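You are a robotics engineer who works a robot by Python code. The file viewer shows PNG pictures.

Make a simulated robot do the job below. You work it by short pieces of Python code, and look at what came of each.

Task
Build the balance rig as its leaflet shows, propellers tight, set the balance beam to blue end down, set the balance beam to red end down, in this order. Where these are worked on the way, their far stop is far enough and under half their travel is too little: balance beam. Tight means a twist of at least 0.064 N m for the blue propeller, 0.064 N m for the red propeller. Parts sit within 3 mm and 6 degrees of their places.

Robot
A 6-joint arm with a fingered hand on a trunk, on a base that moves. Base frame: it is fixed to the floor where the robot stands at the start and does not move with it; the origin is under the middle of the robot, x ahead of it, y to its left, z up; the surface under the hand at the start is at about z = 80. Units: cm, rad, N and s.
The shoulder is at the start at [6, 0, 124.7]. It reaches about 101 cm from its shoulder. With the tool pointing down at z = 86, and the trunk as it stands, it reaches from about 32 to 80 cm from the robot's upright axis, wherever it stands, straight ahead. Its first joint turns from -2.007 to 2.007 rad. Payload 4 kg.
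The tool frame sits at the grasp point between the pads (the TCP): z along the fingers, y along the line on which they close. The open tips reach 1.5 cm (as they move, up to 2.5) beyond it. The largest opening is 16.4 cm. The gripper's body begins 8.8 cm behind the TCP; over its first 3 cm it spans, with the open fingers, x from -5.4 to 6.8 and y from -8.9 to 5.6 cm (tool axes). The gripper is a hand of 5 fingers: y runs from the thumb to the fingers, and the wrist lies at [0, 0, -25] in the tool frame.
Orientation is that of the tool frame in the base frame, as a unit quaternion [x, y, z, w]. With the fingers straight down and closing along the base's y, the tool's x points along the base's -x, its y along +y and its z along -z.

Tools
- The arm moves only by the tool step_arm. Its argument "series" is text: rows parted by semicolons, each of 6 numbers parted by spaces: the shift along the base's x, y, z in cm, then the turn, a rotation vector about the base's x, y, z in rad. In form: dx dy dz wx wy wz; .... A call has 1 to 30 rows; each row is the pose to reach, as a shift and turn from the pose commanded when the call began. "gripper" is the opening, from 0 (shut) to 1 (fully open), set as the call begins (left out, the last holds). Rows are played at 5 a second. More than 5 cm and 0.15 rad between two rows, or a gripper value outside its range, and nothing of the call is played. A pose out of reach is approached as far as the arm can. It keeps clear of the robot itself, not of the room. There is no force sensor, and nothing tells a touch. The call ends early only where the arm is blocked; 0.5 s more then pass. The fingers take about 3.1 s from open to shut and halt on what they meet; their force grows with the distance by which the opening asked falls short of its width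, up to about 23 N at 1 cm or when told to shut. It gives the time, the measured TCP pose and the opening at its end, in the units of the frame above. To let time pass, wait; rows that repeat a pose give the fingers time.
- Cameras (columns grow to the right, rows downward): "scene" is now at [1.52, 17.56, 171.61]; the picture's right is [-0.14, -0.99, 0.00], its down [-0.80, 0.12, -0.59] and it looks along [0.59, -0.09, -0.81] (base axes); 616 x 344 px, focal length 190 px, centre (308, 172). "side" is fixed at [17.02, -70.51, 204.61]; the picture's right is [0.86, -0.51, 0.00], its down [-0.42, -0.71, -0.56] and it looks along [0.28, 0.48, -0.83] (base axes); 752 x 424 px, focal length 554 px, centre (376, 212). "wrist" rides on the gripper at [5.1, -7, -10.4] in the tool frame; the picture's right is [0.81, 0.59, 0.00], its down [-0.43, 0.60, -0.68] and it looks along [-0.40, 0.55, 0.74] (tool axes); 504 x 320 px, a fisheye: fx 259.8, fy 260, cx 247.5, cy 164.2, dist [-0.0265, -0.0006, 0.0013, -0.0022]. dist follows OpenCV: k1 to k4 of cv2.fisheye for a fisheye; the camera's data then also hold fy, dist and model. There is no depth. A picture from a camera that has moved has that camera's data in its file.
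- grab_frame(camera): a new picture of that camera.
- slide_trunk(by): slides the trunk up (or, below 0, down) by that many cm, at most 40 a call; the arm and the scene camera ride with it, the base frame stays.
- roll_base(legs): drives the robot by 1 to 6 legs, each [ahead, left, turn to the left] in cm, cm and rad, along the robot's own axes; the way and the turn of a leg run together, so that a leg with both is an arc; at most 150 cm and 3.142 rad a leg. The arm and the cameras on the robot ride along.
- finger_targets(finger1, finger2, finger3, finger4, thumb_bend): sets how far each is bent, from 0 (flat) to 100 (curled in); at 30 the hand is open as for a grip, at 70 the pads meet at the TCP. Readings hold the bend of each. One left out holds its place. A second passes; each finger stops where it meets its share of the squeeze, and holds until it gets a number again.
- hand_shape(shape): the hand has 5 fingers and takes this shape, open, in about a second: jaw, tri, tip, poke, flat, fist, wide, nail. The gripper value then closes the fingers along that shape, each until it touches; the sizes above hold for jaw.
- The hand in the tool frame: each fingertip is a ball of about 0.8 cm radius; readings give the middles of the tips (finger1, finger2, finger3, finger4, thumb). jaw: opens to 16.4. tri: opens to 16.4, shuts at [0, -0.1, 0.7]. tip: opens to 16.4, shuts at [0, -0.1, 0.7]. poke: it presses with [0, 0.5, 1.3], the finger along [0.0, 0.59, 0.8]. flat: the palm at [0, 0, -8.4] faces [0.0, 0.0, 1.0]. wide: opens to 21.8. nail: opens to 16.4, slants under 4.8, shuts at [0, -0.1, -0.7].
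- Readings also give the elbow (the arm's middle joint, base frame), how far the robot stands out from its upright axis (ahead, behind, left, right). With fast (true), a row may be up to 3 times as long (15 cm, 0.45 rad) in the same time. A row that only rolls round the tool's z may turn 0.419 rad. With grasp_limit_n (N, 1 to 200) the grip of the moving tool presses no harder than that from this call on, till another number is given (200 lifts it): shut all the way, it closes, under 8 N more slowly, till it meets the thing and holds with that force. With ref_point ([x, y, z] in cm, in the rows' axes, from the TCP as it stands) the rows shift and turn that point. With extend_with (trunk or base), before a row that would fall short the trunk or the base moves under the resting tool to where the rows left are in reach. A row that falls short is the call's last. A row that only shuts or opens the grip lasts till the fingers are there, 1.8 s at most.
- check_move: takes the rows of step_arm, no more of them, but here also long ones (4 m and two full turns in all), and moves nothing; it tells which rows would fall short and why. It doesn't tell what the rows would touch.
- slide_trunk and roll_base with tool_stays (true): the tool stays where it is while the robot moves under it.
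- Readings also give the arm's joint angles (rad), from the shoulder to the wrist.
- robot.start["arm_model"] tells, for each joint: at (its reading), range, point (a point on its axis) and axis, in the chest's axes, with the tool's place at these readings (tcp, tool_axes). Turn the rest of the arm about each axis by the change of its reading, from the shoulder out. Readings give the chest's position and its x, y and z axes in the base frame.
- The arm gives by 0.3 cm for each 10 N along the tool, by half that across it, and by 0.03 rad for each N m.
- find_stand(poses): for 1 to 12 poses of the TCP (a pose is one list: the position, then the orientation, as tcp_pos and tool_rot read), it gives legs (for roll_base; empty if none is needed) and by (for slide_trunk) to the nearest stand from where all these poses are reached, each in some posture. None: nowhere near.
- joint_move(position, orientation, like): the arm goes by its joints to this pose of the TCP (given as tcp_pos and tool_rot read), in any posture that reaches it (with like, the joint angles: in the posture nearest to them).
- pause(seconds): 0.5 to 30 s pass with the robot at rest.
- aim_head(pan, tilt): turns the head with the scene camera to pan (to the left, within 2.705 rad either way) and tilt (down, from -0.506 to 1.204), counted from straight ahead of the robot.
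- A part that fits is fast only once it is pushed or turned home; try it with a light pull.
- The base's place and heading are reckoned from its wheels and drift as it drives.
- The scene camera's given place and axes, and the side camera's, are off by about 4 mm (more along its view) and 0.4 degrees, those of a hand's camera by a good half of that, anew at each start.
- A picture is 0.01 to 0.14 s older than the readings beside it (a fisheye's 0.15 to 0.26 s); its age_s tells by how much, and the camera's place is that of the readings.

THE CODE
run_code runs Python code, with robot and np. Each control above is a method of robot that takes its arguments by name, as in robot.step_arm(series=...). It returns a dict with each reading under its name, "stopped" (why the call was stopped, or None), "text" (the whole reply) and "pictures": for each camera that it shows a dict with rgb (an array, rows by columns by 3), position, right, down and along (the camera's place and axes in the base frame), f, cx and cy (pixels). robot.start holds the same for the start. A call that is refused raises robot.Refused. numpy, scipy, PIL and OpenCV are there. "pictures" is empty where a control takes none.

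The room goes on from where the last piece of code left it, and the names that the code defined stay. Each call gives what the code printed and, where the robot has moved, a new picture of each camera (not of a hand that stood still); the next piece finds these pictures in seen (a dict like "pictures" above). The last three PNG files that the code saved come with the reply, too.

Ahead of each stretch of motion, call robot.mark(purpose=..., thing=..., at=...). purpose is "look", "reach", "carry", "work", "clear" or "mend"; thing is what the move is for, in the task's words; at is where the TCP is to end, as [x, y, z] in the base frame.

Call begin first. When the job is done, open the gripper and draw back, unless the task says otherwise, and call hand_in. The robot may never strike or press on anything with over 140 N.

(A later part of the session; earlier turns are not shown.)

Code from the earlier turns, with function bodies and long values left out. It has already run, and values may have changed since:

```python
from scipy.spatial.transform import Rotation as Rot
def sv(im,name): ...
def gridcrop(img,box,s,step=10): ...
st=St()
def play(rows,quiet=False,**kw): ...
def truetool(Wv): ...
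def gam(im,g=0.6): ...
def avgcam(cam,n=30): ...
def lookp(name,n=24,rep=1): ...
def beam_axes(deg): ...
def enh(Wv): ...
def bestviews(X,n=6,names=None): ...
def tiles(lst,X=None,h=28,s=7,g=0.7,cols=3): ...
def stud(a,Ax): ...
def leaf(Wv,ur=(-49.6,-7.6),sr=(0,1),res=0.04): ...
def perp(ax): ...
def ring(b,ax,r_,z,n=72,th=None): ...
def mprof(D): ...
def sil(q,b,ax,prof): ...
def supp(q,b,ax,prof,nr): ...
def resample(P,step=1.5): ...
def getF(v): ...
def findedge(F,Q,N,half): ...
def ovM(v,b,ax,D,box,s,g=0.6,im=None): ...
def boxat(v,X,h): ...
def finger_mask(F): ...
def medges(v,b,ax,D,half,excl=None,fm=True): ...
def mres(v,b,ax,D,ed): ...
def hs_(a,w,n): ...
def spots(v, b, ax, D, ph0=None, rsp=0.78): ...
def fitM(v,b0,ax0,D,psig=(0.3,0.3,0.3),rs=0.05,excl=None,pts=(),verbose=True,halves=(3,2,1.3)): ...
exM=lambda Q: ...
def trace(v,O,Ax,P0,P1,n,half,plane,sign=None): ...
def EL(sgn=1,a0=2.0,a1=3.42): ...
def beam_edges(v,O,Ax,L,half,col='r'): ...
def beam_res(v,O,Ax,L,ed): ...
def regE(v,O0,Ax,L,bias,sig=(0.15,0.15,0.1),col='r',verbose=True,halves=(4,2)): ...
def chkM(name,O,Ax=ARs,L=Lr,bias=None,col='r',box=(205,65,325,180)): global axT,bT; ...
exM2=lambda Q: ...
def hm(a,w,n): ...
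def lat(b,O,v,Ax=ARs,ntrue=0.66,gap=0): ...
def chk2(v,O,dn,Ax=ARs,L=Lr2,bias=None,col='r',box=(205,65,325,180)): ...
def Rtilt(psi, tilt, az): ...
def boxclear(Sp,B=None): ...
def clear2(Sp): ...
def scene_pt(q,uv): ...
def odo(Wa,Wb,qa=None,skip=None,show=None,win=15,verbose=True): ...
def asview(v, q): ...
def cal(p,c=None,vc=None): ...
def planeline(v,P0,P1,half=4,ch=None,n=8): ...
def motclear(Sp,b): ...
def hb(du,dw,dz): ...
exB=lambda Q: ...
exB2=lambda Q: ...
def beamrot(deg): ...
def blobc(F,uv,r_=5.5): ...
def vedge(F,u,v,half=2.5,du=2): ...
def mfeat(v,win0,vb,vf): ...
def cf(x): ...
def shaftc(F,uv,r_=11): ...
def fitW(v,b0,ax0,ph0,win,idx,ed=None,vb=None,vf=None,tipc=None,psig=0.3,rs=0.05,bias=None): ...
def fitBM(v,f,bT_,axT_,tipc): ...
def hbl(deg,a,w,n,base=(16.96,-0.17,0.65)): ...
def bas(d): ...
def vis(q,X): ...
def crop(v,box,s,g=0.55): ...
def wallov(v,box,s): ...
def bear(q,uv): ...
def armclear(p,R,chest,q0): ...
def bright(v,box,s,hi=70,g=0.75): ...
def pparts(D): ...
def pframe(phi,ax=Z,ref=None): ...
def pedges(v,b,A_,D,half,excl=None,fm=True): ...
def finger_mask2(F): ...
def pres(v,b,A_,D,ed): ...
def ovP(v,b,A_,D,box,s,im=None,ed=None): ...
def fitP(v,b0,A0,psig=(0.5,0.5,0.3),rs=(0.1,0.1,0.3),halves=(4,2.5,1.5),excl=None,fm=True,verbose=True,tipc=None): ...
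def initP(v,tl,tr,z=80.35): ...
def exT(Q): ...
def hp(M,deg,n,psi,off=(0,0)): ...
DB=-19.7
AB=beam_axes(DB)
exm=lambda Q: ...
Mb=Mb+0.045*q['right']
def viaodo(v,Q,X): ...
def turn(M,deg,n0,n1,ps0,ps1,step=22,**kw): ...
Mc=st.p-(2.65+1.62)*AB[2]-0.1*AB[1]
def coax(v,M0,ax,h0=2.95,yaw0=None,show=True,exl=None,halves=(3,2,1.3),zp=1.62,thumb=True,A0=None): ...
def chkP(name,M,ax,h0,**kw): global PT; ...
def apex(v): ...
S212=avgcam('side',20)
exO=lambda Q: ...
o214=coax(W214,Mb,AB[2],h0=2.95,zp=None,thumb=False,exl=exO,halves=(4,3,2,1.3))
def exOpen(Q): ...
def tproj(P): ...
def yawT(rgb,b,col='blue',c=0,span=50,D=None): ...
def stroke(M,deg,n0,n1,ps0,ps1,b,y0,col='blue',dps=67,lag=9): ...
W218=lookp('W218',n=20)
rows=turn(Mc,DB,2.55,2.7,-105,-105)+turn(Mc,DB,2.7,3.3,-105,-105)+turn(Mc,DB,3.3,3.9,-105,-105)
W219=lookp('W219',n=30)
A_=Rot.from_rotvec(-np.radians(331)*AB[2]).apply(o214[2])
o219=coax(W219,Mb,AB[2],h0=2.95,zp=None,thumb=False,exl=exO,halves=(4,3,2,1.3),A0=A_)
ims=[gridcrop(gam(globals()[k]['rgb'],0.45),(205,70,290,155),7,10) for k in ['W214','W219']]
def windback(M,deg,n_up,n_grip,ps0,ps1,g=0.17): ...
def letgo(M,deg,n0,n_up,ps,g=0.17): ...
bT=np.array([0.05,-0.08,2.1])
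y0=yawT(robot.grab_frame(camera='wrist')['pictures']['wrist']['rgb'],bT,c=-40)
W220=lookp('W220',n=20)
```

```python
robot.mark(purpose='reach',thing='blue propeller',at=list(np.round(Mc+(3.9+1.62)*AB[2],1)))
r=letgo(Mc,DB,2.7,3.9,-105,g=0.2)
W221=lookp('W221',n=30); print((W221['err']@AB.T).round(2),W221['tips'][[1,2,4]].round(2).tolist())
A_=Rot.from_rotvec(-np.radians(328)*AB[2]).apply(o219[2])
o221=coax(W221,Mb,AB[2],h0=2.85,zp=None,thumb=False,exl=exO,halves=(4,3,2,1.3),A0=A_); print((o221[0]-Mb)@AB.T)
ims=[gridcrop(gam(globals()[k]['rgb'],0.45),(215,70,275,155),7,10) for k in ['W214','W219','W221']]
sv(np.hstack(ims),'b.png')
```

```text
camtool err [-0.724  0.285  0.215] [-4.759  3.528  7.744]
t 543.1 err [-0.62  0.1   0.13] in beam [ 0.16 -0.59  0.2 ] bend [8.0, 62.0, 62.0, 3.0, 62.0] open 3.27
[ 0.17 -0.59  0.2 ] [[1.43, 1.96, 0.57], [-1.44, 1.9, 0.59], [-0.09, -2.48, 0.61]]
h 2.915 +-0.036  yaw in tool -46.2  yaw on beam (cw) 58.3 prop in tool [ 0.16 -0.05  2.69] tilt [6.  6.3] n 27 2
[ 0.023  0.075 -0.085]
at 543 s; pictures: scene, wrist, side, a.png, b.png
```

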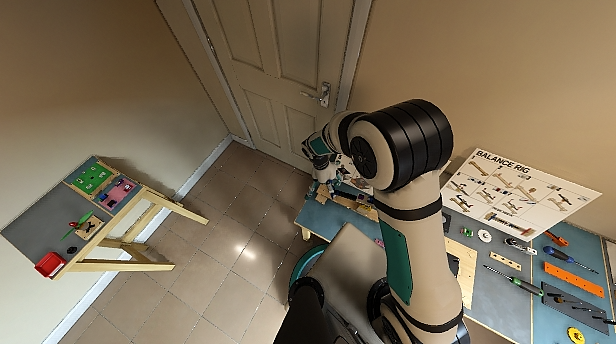

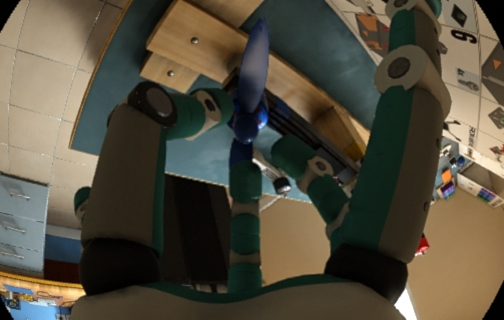

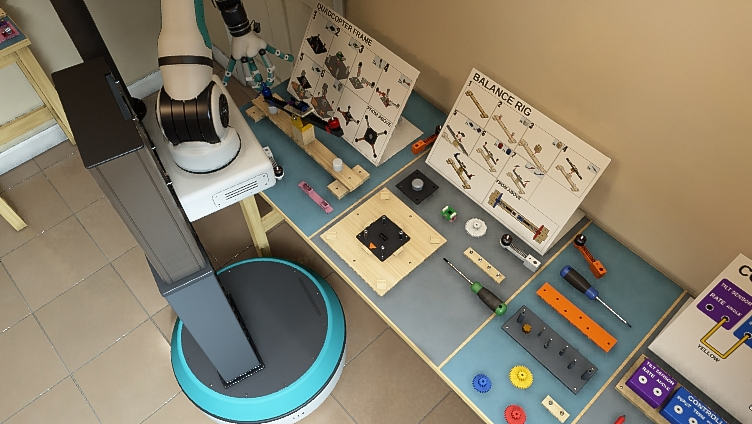

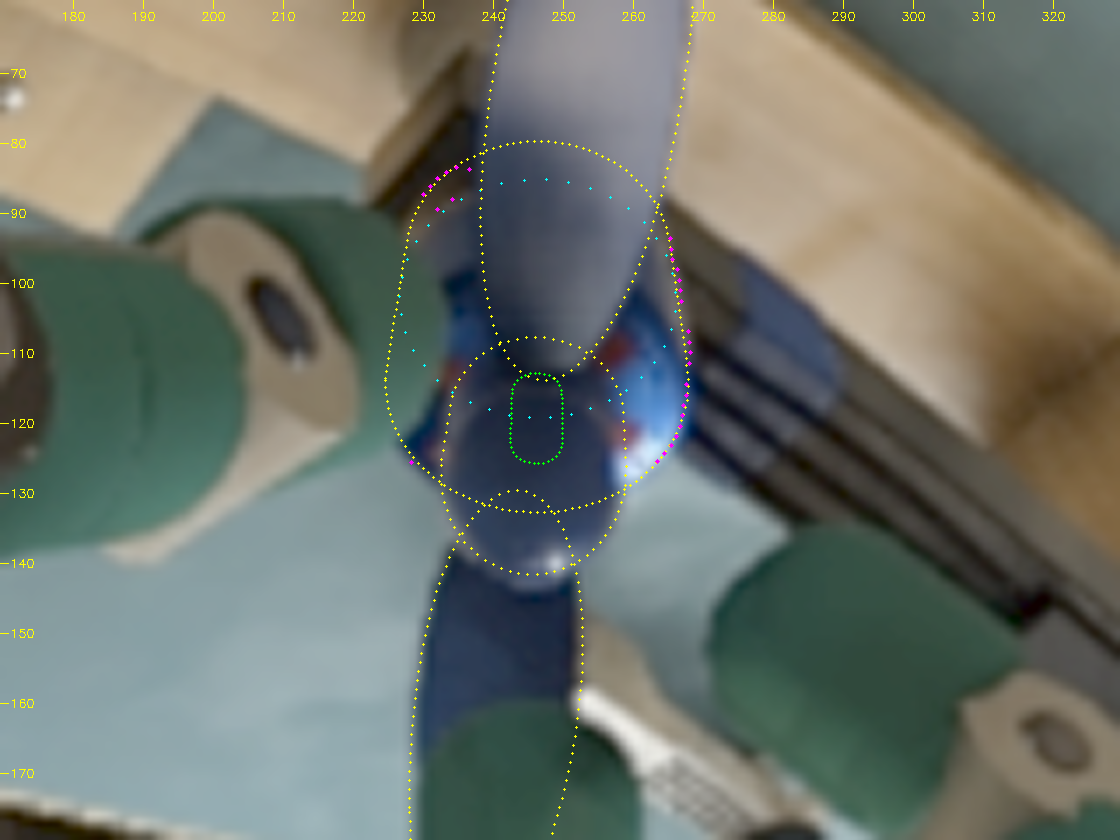

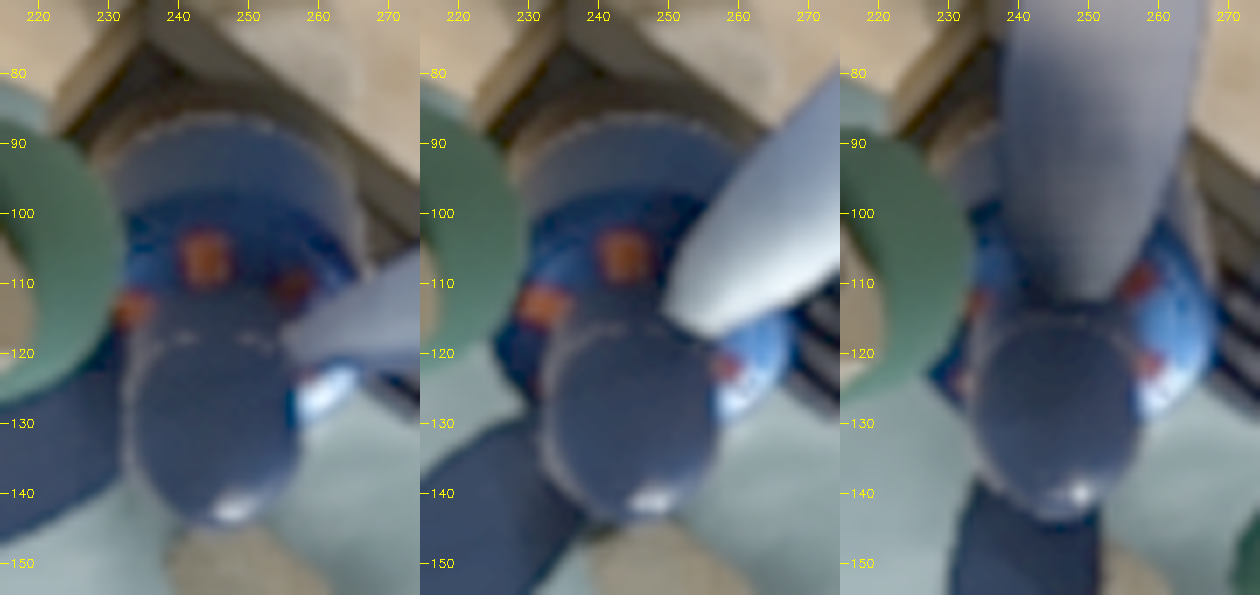

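```python
r=windback(Mc,DB,3.9,2.83,-105,228)
y0=yawT(robot.grab_frame(camera='wrist')['pictures']['wrist']['rgb'],bT,c=-73); print(y0)
robot.mark(purpose='work',thing='blue propeller',at=list(np.round(Mc+(2.65+1.62)*AB[2],1)))
ps_,n_,y_=stroke(Mc,DB,2.78,2.65,228,-105,bT,y0[0],dps=90,lag=12)
W222=lookp('W222',n=20); print((W222['err']@AB.T).round(2),W222['tips'][[1,2,4]].round(2).tolist(),yawT(W222['rgb'],bT,c=-80))
sv(gridcrop(gam(W222['rgb'],0.45),(170,50,330,170),7,10),'b.png')
```

```text
gripped 1.07 [[0.9, 1.18, 0.58], [-0.92, 1.25, 0.73], [-0.05, -1.23, 0.71]] 548.2
(np.float64(-74.5), 0.401)
psi 145 n 2.75 yaw -76.0 (0.41) err [ 0.25 -0.38  0.53] open 1.18 None 549.5
psi 62 n 2.71 yaw -74.5 (0.35) err [ 0.24 -0.42  0.54] open 1.19 None 550.8
psi -22 n 2.68 yaw -74.0 (0.43) err [ 0.25 -0.4   0.57] open 1.11 None 552.1
psi -105 n 2.65 yaw -73.5 (0.33) err [ 0.23 -0.38  0.57] open 1.14 None 553.4
camtool err [-0.514  0.481  0.573] [ 4.435 -0.375 11.606]
t 553.9 err [-0.46  0.32  0.47] in beam [ 0.21 -0.39  0.58] bend [27.0, 69.0, 68.0, 27.0, 67.0] open 1.12
[ 0.23 -0.39  0.58] [[0.67, 0.96, 0.58], [-0.79, 0.99, 0.64], [0.08, -1.29, 0.64]] (np.float64(-73.5), 0.357)
at 554 s; pictures: scene, wrist, side, b.png
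```

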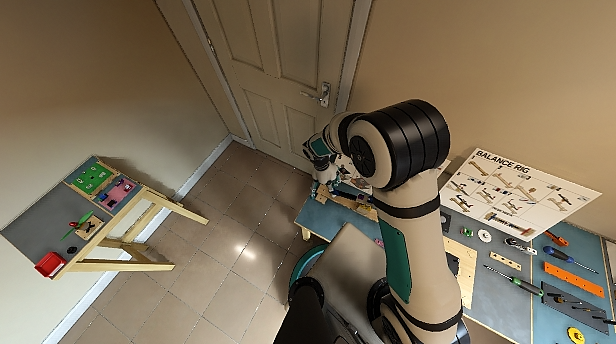

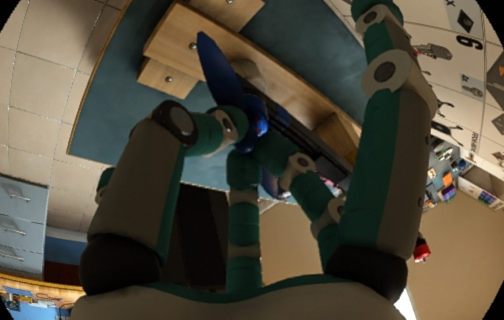

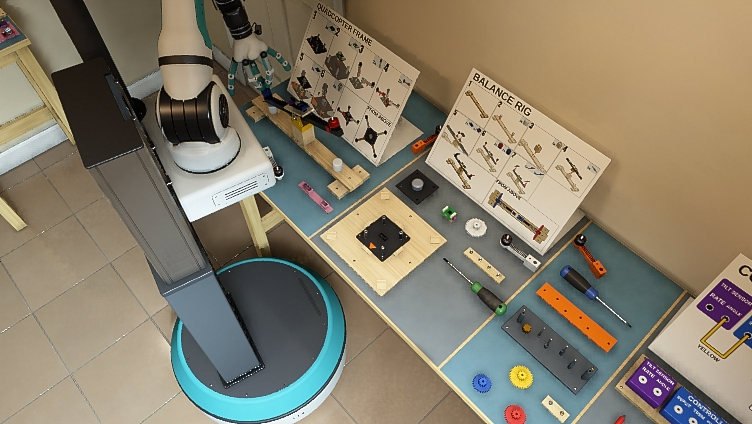

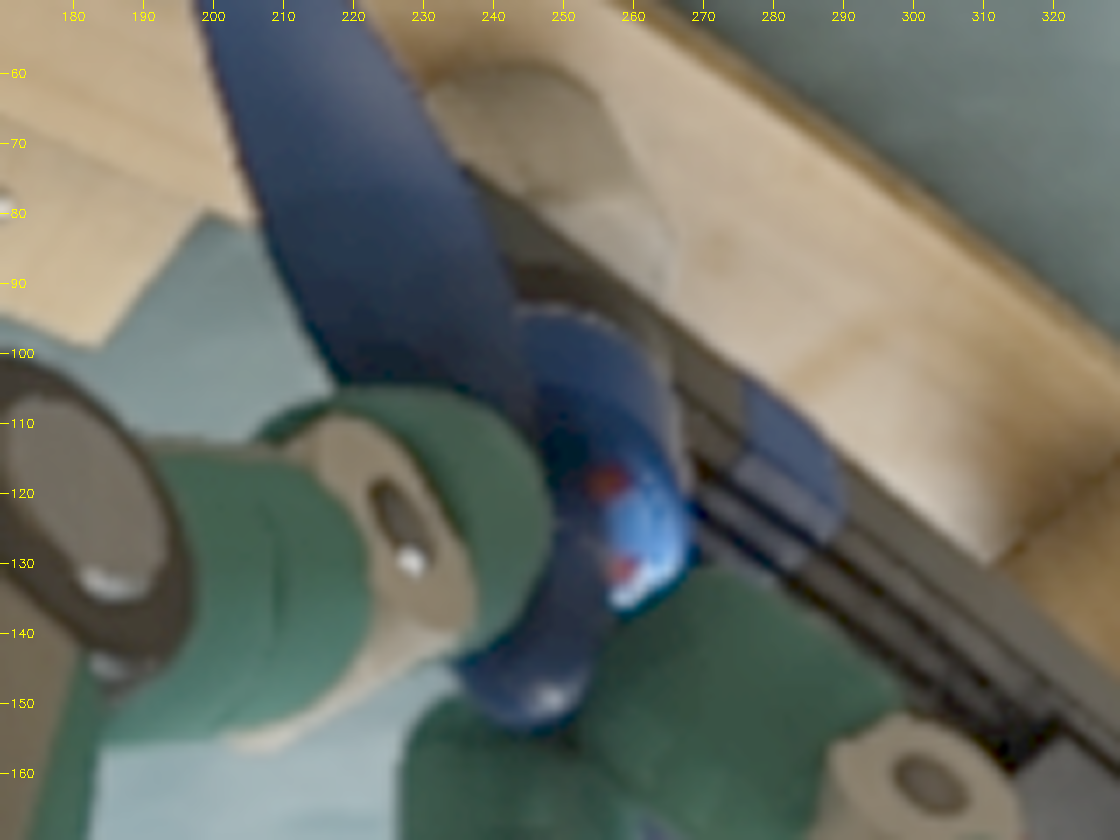

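```python
robot.mark(purpose='reach',thing='blue propeller',at=list(np.round(Mc+(2.6+1.62)*AB[2],1)))
r=letgo(Mc,DB,2.65,3.9,-105,g=0.2)
W223=lookp('W223',n=30); print((W223['err']@AB.T).round(2),W223['tips'][[1,2,4]].round(2).tolist())
r=windback(Mc,DB,3.9,2.6,-105,165)
bT=np.array([0.05,-0.03,1.95])
y0=yawT(robot.grab_frame(camera='wrist')['pictures']['wrist']['rgb'],bT,c=15); print(y0)
ims=[gridcrop(gam(globals()[k]['rgb'],0.45),(220,70,270,155),6,10) for k in ['W214','W219','W221','W223']]
sv(np.hstack(ims),'b.png')
```

```text
camtool err [-0.775  0.174  0.258] [-2.971  3.534  4.6  ]
t 555.5 err [-0.54 -0.03  0.15] in beam [ 0.02 -0.54  0.17] bend [6.0, 62.0, 62.0, 0.0, 62.0] open 3.17
[ 0.03 -0.54  0.17] [[1.43, 1.81, 0.7], [-1.38, 1.91, 0.75], [-0.03, -2.45, 0.75]]
gripped 0.94 [[0.67, 0.99, 0.68], [-0.65, 1.0, 0.69], [0.0, -1.37, 0.59]] 560.0
(np.float64(16.5), 0.182)
at 560 s; pictures: scene, wrist, side, b.png
```

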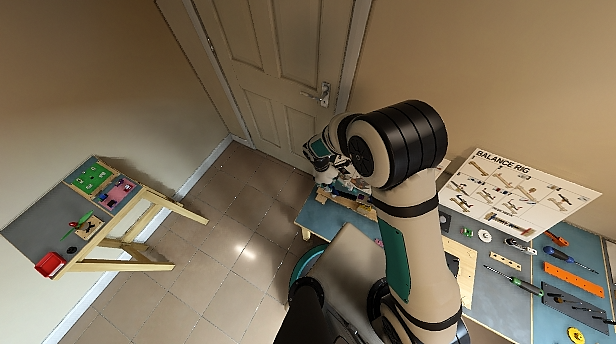

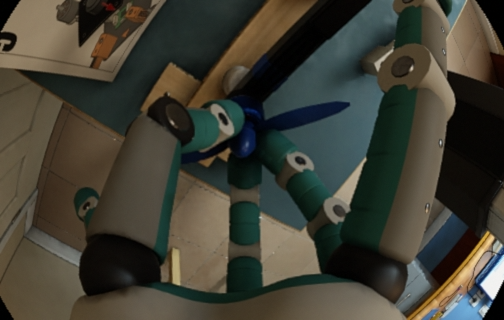

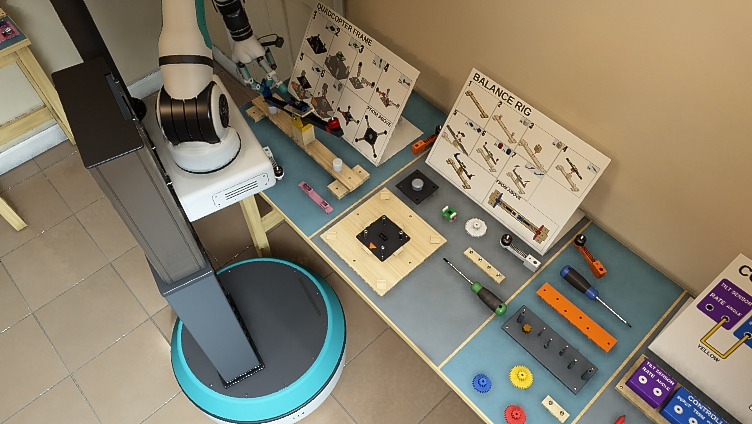

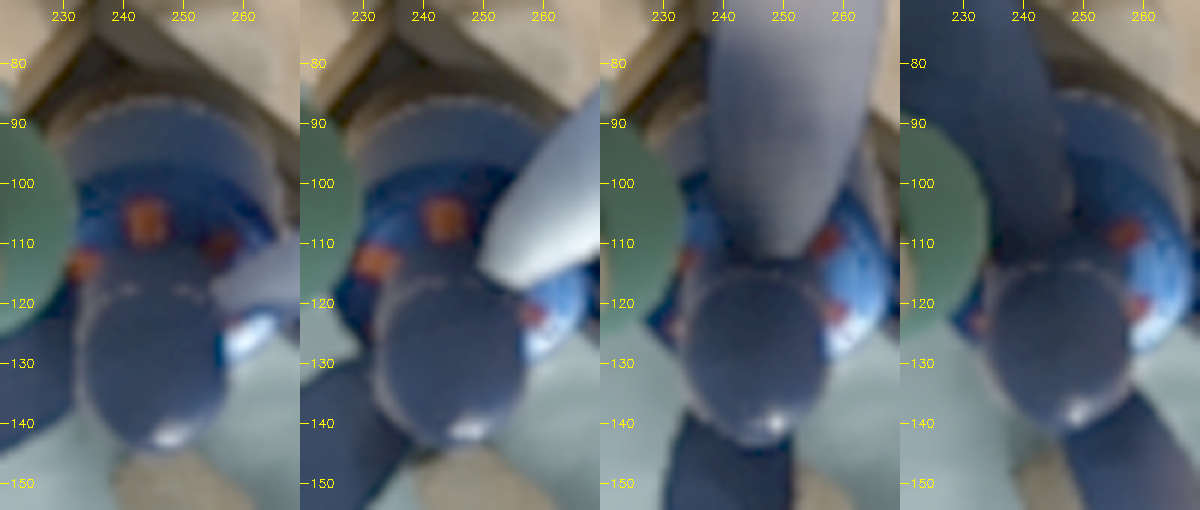

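```python
robot.mark(purpose='work',thing='blue propeller',at=list(np.round(Mc+(2.42+1.62)*AB[2],1)))
ps_,n_,y_=stroke(Mc,DB,2.52,2.42,165,-105,bT,y0[0],dps=46,lag=9)
W224=lookp('W224',n=20); print((W224['err']@AB.T).round(2),W224['tips'][[1,2,4]].round(2).tolist(),yawT(W224['rgb'],bT,c=0))
sv(gridcrop(gam(W224['rgb'],0.45),(170,50,330,170),7,10),'b.png')
```

```text
psi 120 n 2.50 yaw 16.0 (0.12) err [ 0.29 -0.47  0.31] open 0.98 None 560.9
psi 75 n 2.49 yaw 17.0 (0.21) err [ 0.3  -0.46  0.36] open 1.02 None 561.8
psi 30 n 2.47 yaw -13.5 (0.41) err [ 0.22 -0.35  0.28] open 0.98 None 562.7
camtool err [-0.231  0.118  0.278] [ 2.985 -1.124  5.203]
t 563.2 err [-0.42  0.24  0.19] in beam [ 0.23 -0.36  0.29] bend [20.0, 68.0, 68.0, 17.0, 67.0] open 0.98
[ 0.24 -0.36  0.29] [[0.87, 0.81, 0.57], [-0.33, 1.22, 0.72], [0.01, -1.33, 0.59]] (np.float64(-13.0), 0.396)
at 563 s; pictures: scene, wrist, side, b.png
```

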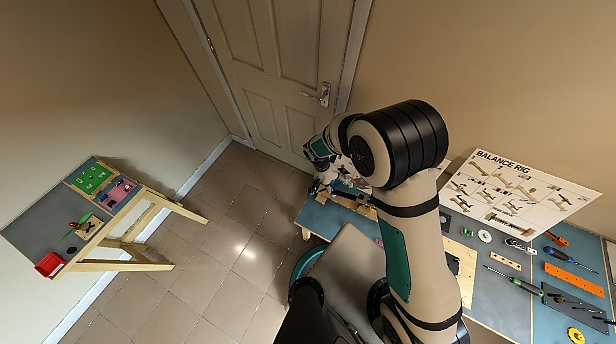

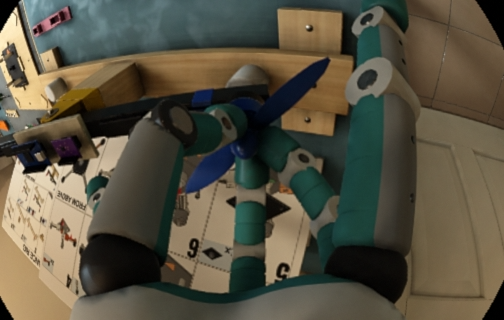

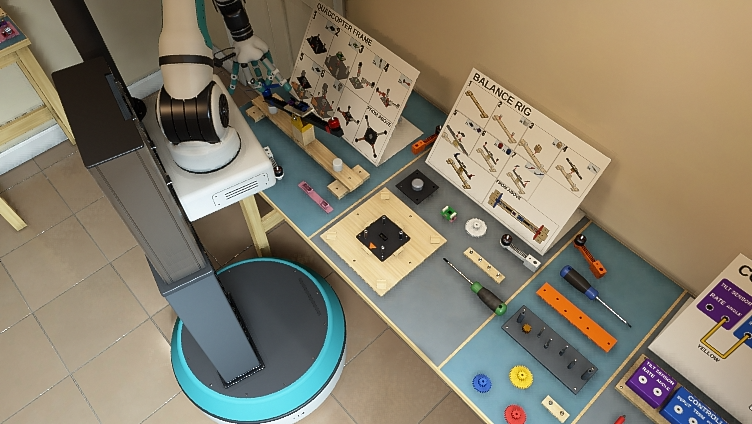

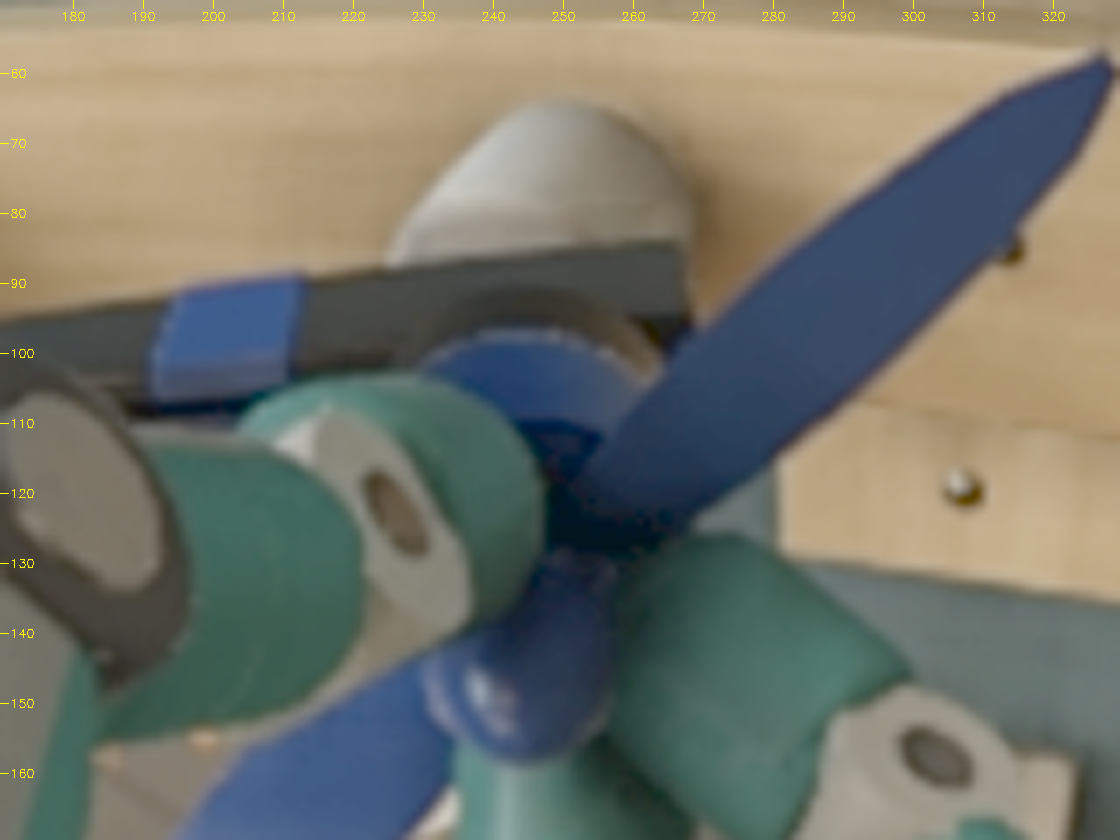

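```python
def yawB(v,b,c,deg,col='blue'):
    t_,R_=truetool(v); y=yawT(v['rgb'],b,col,c=c)[0]; A0=R_.apply(np.array([[np.cos(np.radians(y)),np.sin(np.radians(y)),0],[-np.sin(np.radians(y)),np.cos(np.radians(y)),0],[0,0,-1.]]))
    bb,A_,_=fitP(v,t_+R_.apply(b),A0,halves=(3,2,1.3),excl=exT,fm=False,psig=(0.2,0.2,0.2),rs=(0.03,0.03,0.3)); Ax=beam_axes(deg)
    yw=np.degrees(np.arctan2(A_[0]@Ax[1],A_[0]@Ax[0]))%180; print('yaw on beam %.1f'%yw); return yw
yawB(W224,bT,-13,DB)
r=play(turn(Mc,DB,2.47,2.47,30,10,step=10))
W225=lookp('W225',n=20); print((W225['err']@AB.T).round(2),W225['tips'][[1,2,4]].round(2).tolist(),yawT(W225['rgb'],bT,c=-25))
yawB(W225,bT,-30,DB)
sv(gridcrop(gam(W225['rgb'],0.45),(170,50,330,170),7,10),'b.png')
```

```text
prop [60.15 37.79 89.62] in tool [0.   0.22 1.95] axis [ 0.064 -0.019 -0.998] yaw in tool -11.9 sd [0.01 0.02 0.03] [0.4 0.4 0.2] rms 0.20 [10, 86, 46]
yaw on beam 137.9
t 564.1 tcp [50.19, 50.27, 91.69] rot [0.546, 0.82, -0.118, 0.122] open 0.98 stopped None
  err [-0.405  0.229  0.19 ] rot err(mrad) [2.065 2.769 9.992] joints [-1.093, 0.719, 0.0, 1.906, -0.305, 0.801, 0.932]
  bend [20.0, 68.0, 69.0, 17.0, 67.0] tips [[9.54, -3.17, 0.36], [0.76, 0.81, 0.68], [-0.43, 1.08, 0.61], [-9.97, -3.23, 0.02], [0.01, -1.33, 0.59]]
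camtool err [-0.407  0.267  0.325] [ 3.426  4.03  13.361]
t 564.6 err [-0.43  0.24  0.22] in beam [ 0.22 -0.37  0.32] bend [20.0, 68.0, 70.0, 17.0, 67.0] open 0.98
[ 0.23 -0.37  0.32] [[0.82, 0.83, 0.66], [-0.55, 0.85, 0.5], [0.01, -1.33, 0.59]] (np.float64(-22.5), 0.38)
prop [60.08 37.71 89.84] in tool [-0.06  0.12  1.78] axis [ 0.011 -0.019 -1.   ] yaw in tool -23.1 sd [0.01 0.01 0.03] [0.5 0.4 0.1] rms 0.25 [27, 79, 23]
yaw on beam 146.1
at 565 s; pictures: scene, wrist, side, b.png
```

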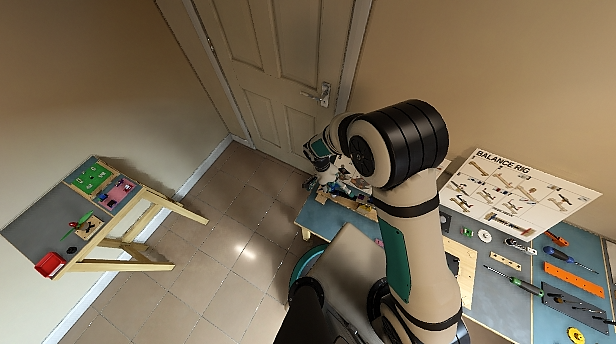

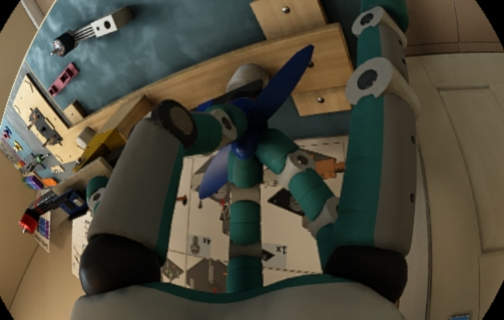

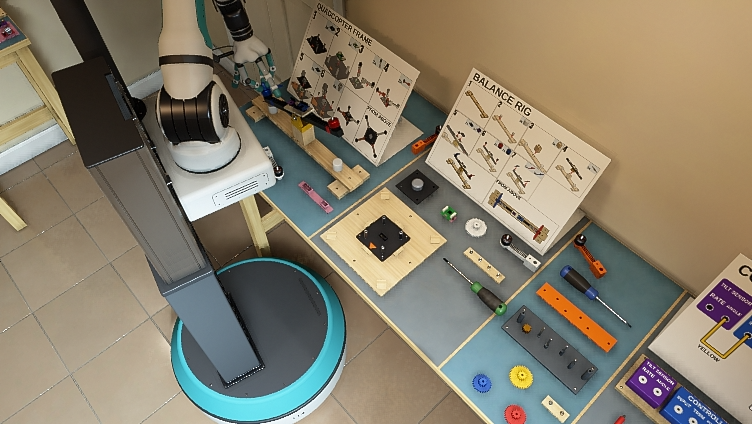

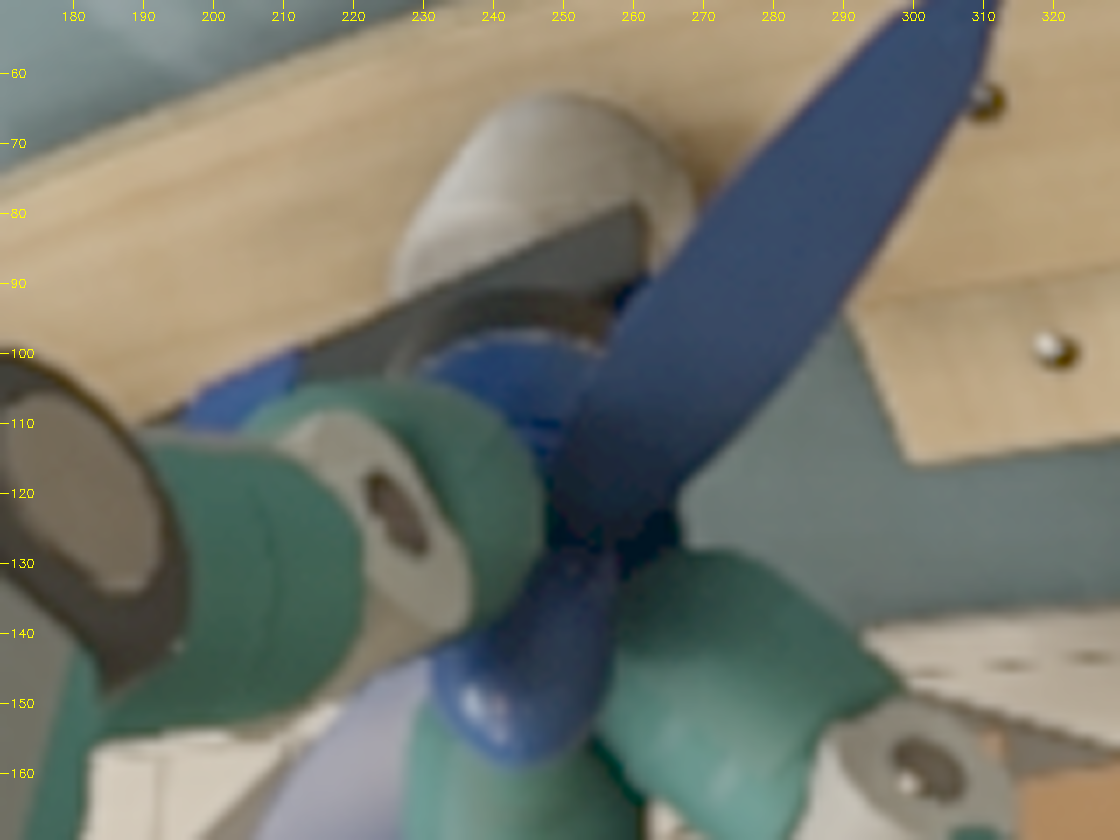

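```python
r=play(turn(Mc,DB,2.47,2.47,10,-10,step=10))
W226=lookp('W226',n=20); print((W226['err']@AB.T).round(2),W226['tips'][[1,2,4]].round(2).tolist(),yawT(W226['rgb'],bT,c=-25))
yawB(W226,np.array([0,0.1,1.85]),-35,DB)
sv(gridcrop(gam(W226['rgb'],0.45),(170,50,330,170),7,10),'b.png')
```

```text
t 565.5 tcp [50.28, 50.55, 91.82] rot [0.678, 0.716, -0.095, 0.141] open 0.94 stopped None
  err [-0.315  0.509  0.32 ] rot err(mrad) [ 1.629  3.549 17.499] joints [-1.094, 0.723, 0.0, 1.899, -0.307, 0.805, 1.278]
  bend [20.0, 69.0, 70.0, 17.0, 67.0] tips [[9.54, -3.17, 0.36], [0.64, 0.79, 0.64], [-0.4, 0.86, 0.56], [-9.97, -3.23, 0.02], [-0.02, -0.94, 0.48]]
camtool err [-0.322  0.389  0.344] [ 6.638  3.859 17.69 ]
t 566.0 err [-0.31  0.51  0.36] in beam [ 0.4  -0.19  0.54] bend [20.0, 69.0, 70.0, 17.0, 67.0] open 0.97
[ 0.41 -0.19  0.53] [[0.64, 0.79, 0.64], [-0.4, 0.86, 0.56], [0.08, -1.03, 0.45]] (np.float64(-45.0), 0.311)
prop [60.04 37.64 89.84] in tool [-0.09  0.09  1.8 ] axis [-0.006  0.006 -1.   ] yaw in tool -45.4 sd [0.03 0.01 0.05] [0.6 0.4 0.1] rms 0.51 [16, 54, 28]
yaw on beam 143.6
at 566 s; pictures: scene, wrist, side, b.png
```

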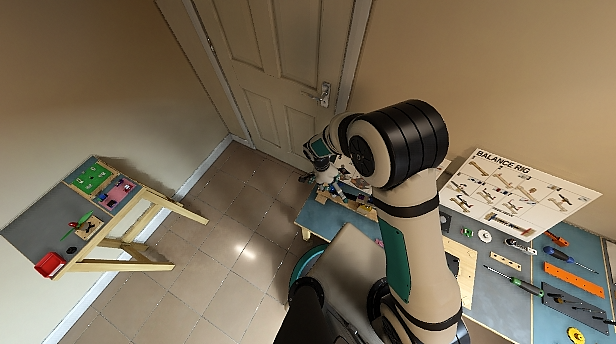

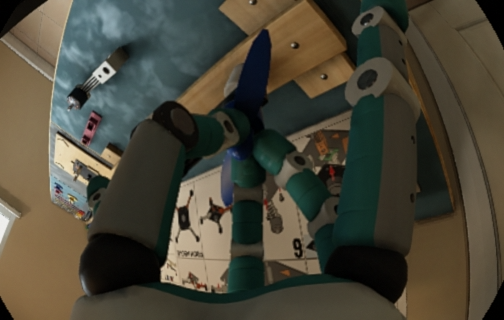

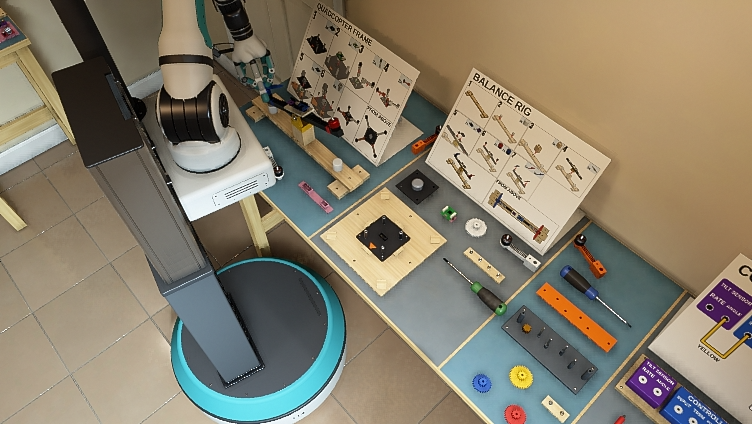

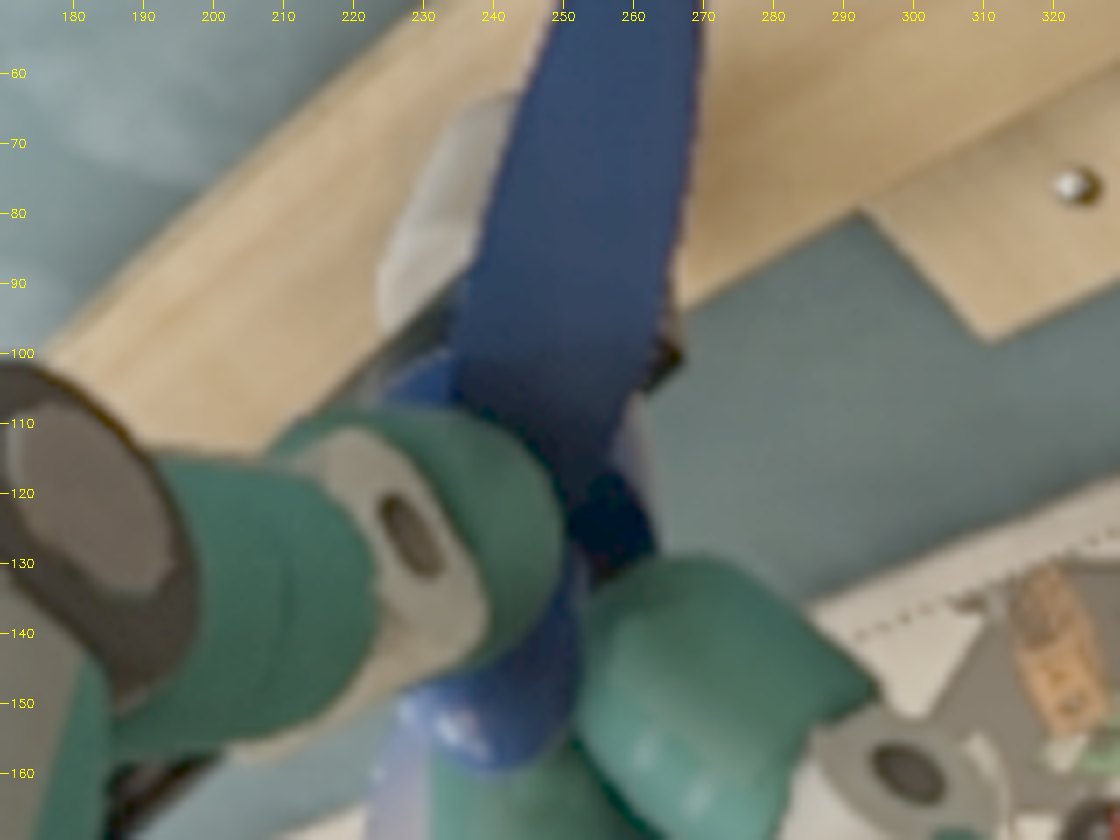

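```python
robot.mark(purpose='clear',thing='blue propeller',at=list(np.round(st.p,1)))
r=play([(st.p,st.R)],gripper=0.17)
W227=lookp('W227',n=30); print((W227['err']@AB.T).round(2),W227['tips'][[1,2,4]].round(2).tolist())
sv(np.hstack([gam(W226['rgb']),gam(W227['rgb'])]),'b.png')
```

```text
t 567.9 tcp [49.81, 50.56, 91.75] rot [0.681, 0.712, -0.093, 0.14] open 2.84 stopped None
  err [-0.785  0.519  0.25 ] rot err(mrad) [5.924 0.527 8.164] joints [-1.096, 0.719, 0.0, 1.904, -0.3, 0.799, 1.285]
  bend [0.0, 63.0, 68.0, 0.0, 63.0] tips [[11.08, -3.61, -0.93], [1.3, 1.87, 0.73], [-0.68, 1.41, 0.35], [-11.25, -3.76, -1.1], [0.01, -2.22, 0.63]]
camtool err [-0.707  0.56   0.267] [10.045  1.24   9.445]
t 568.4 err [-0.77  0.65  0.2 ] in beam [ 0.67 -0.61  0.47] bend [0.0, 63.0, 67.0, 0.0, 63.0] open 2.7
[ 0.68 -0.61  0.46] [[1.3, 1.87, 0.73], [-0.83, 1.5, 0.48], [0.01, -2.22, 0.63]]
at 568 s; pictures: scene, wrist, side, b.png
```

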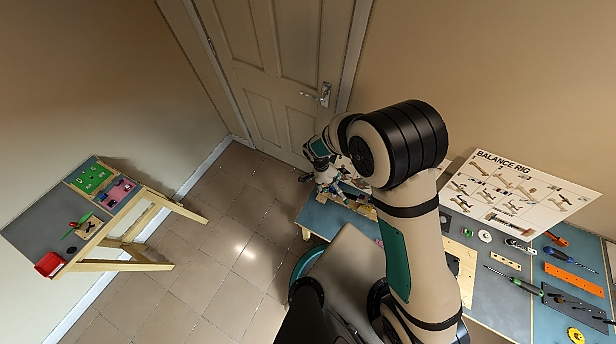

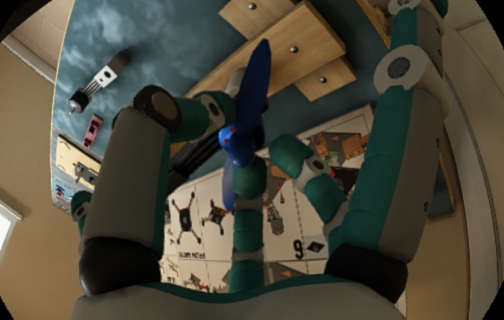

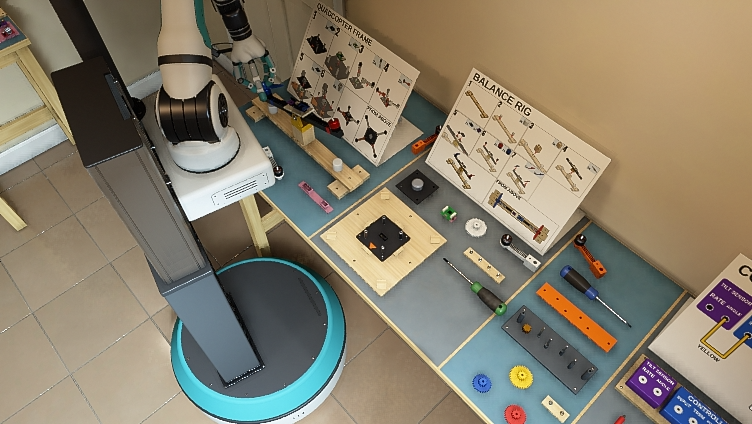

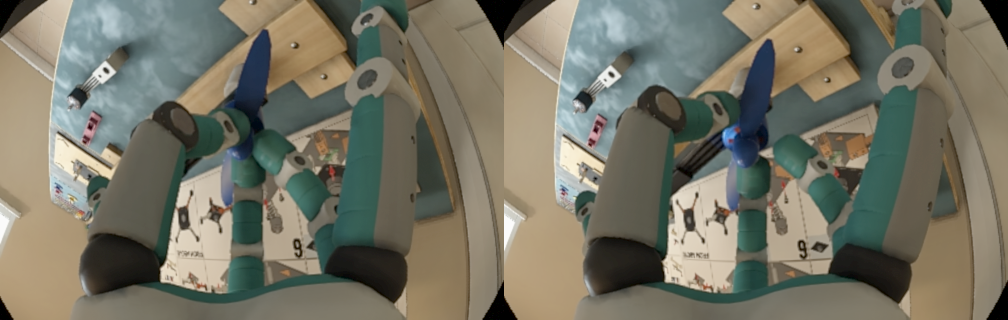

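```python
r=play(turn(Mc,DB,2.47,3.1,-10,-10)+turn(Mc,DB,3.1,3.9,-10,-10))
W228=lookp('W228',n=30); print((W228['err']@AB.T).round(2),W228['tips'][[1,2,4]].round(2).tolist())
A_=pframe(np.radians(145)); A_=beamrot(DB).apply(A_) if False else pframe(0,AB[2],np.cos(np.radians(145))*AB[0]+np.sin(np.radians(145))*AB[1])
o228=coax(W228,Mb,AB[2],h0=2.72,zp=None,thumb=False,exl=exO,halves=(4,3,2,1.3),A0=A_); print((o228[0]-Mb)@AB.T)
```

```text
t 569.3 tcp [50.21, 50.86, 93.06] rot [0.679, 0.714, -0.093, 0.14] open 2.96 stopped None
  err [-0.284  0.347  0.214] rot err(mrad) [ 5.739  1.477 13.739] joints [-1.098, 0.695, 0.0, 1.899, -0.297, 0.827, 1.271]
  bend [0.0, 63.0, 48.0, 0.0, 63.0] tips [[11.2, -3.66, -0.98], [1.3, 1.87, 0.73], [-3.21, 3.91, 1.35], [-11.3, -3.62, -1.06], [0.01, -2.22, 0.63]]
camtool err [-0.086  0.105  0.238] [ 5.276 -1.221 17.292]
t 569.8 err [-0.02  0.26  0.15] in beam [0.19 0.03 0.24] bend [0.0, 63.0, 52.0, 0.0, 63.0] open 2.9
[0.19 0.03 0.23] [[1.3, 1.87, 0.73], [-2.56, 3.27, 1.25], [0.01, -2.22, 0.63]]
h 3.008 +-0.061  yaw in tool 135.9  yaw on beam (cw) 145.0 prop in tool [-0.12 -0.31  1.95] tilt [ 3.8 -0.5] n 22 0
[-0.028 -0.396  0.564]
at 570 s; pictures: scene, wrist, side, a.png
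```

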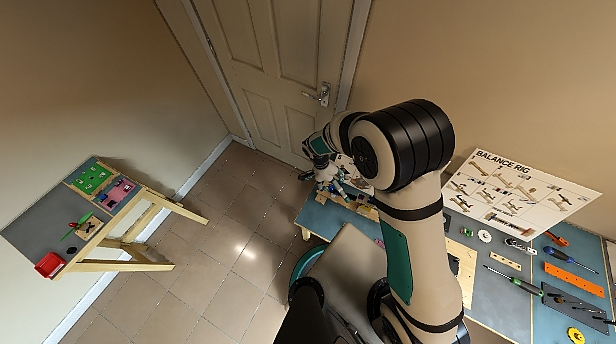

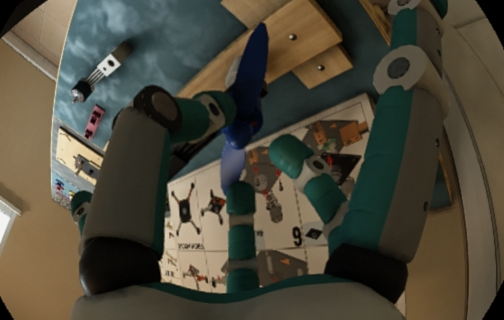

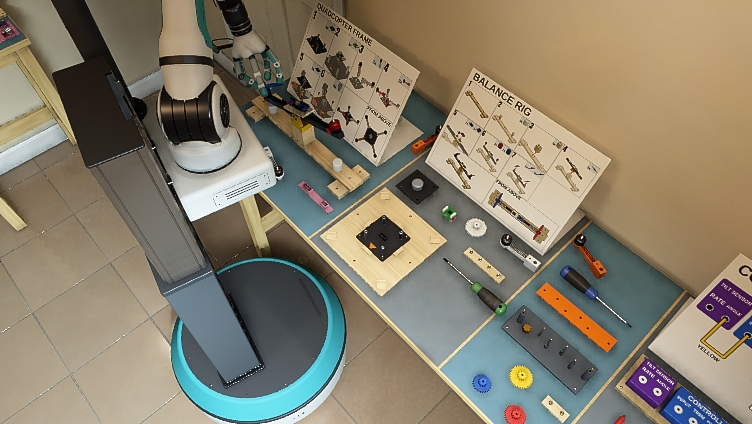

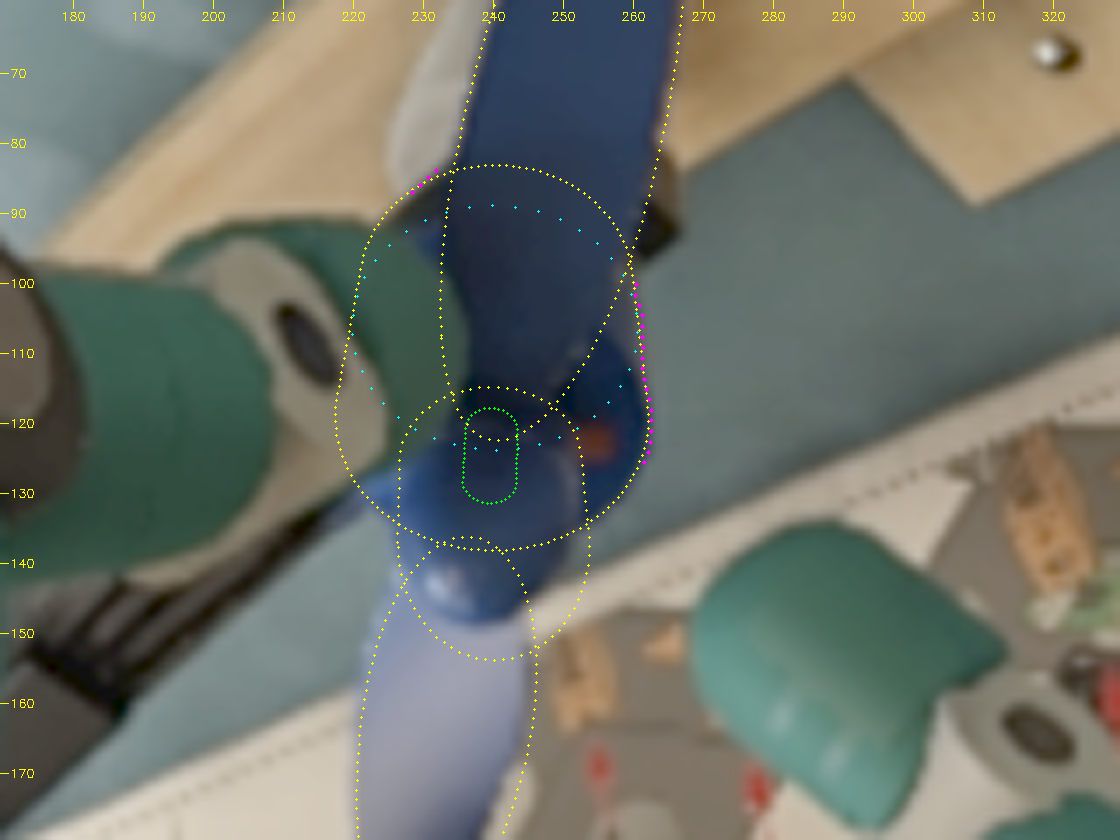

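```python
v=avgcam('wrist',20); s=avgcam('side',20)
print(st.last['text'])
a=gridcrop(gam(v['rgb'],0.5),(190,110,300,250),6,10); b=gridcrop(gam(W227['rgb'],0.5),(190,110,300,250),6,10)
sv(np.hstack([b,a]),'a.png')
sv(np.hstack([gridcrop(gam(x['rgb'],0.7),(225,50,353,150),5,10) for x in (S212,s)]),'b.png')
```

```text
time: 569.8
tcp_pos: [50.47, 50.77, 93.0]
tool_rot: [0.678, 0.715, -0.093, 0.142]
opening: 2.9
shape: tri
bend: [0.0, 63.0, 52.0, 0.0, 63.0]
fingertips: [[11.2, -3.66, -0.98], [1.3, 1.87, 0.73], [-2.56, 3.27, 1.25], [-11.3, -3.62, -1.06], [0.01, -2.22, 0.63]]
joint angles: [-1.096, 0.696, 0.0, 1.899, -0.302, 0.829, 1.271]
elbow: [37.16, 36.89, 149.41]
trunk travel left (down, up): [-77.5, 21.5]
robot x, y, heading: [18.93, 14.17, -0.002]
stands out: [37.3, 33.5, 50.4, 30.8]
chest position: [19.29, 14.62, 124.72]
chest axes: [[1.0, -0.0078, -0.0018], [0.0078, 1.0, -0.0028], [0.0018, 0.0028, 1.0]]
head pan, tilt: [0.702, 1.1]
at 570 s; pictures: a.png, b.png
```

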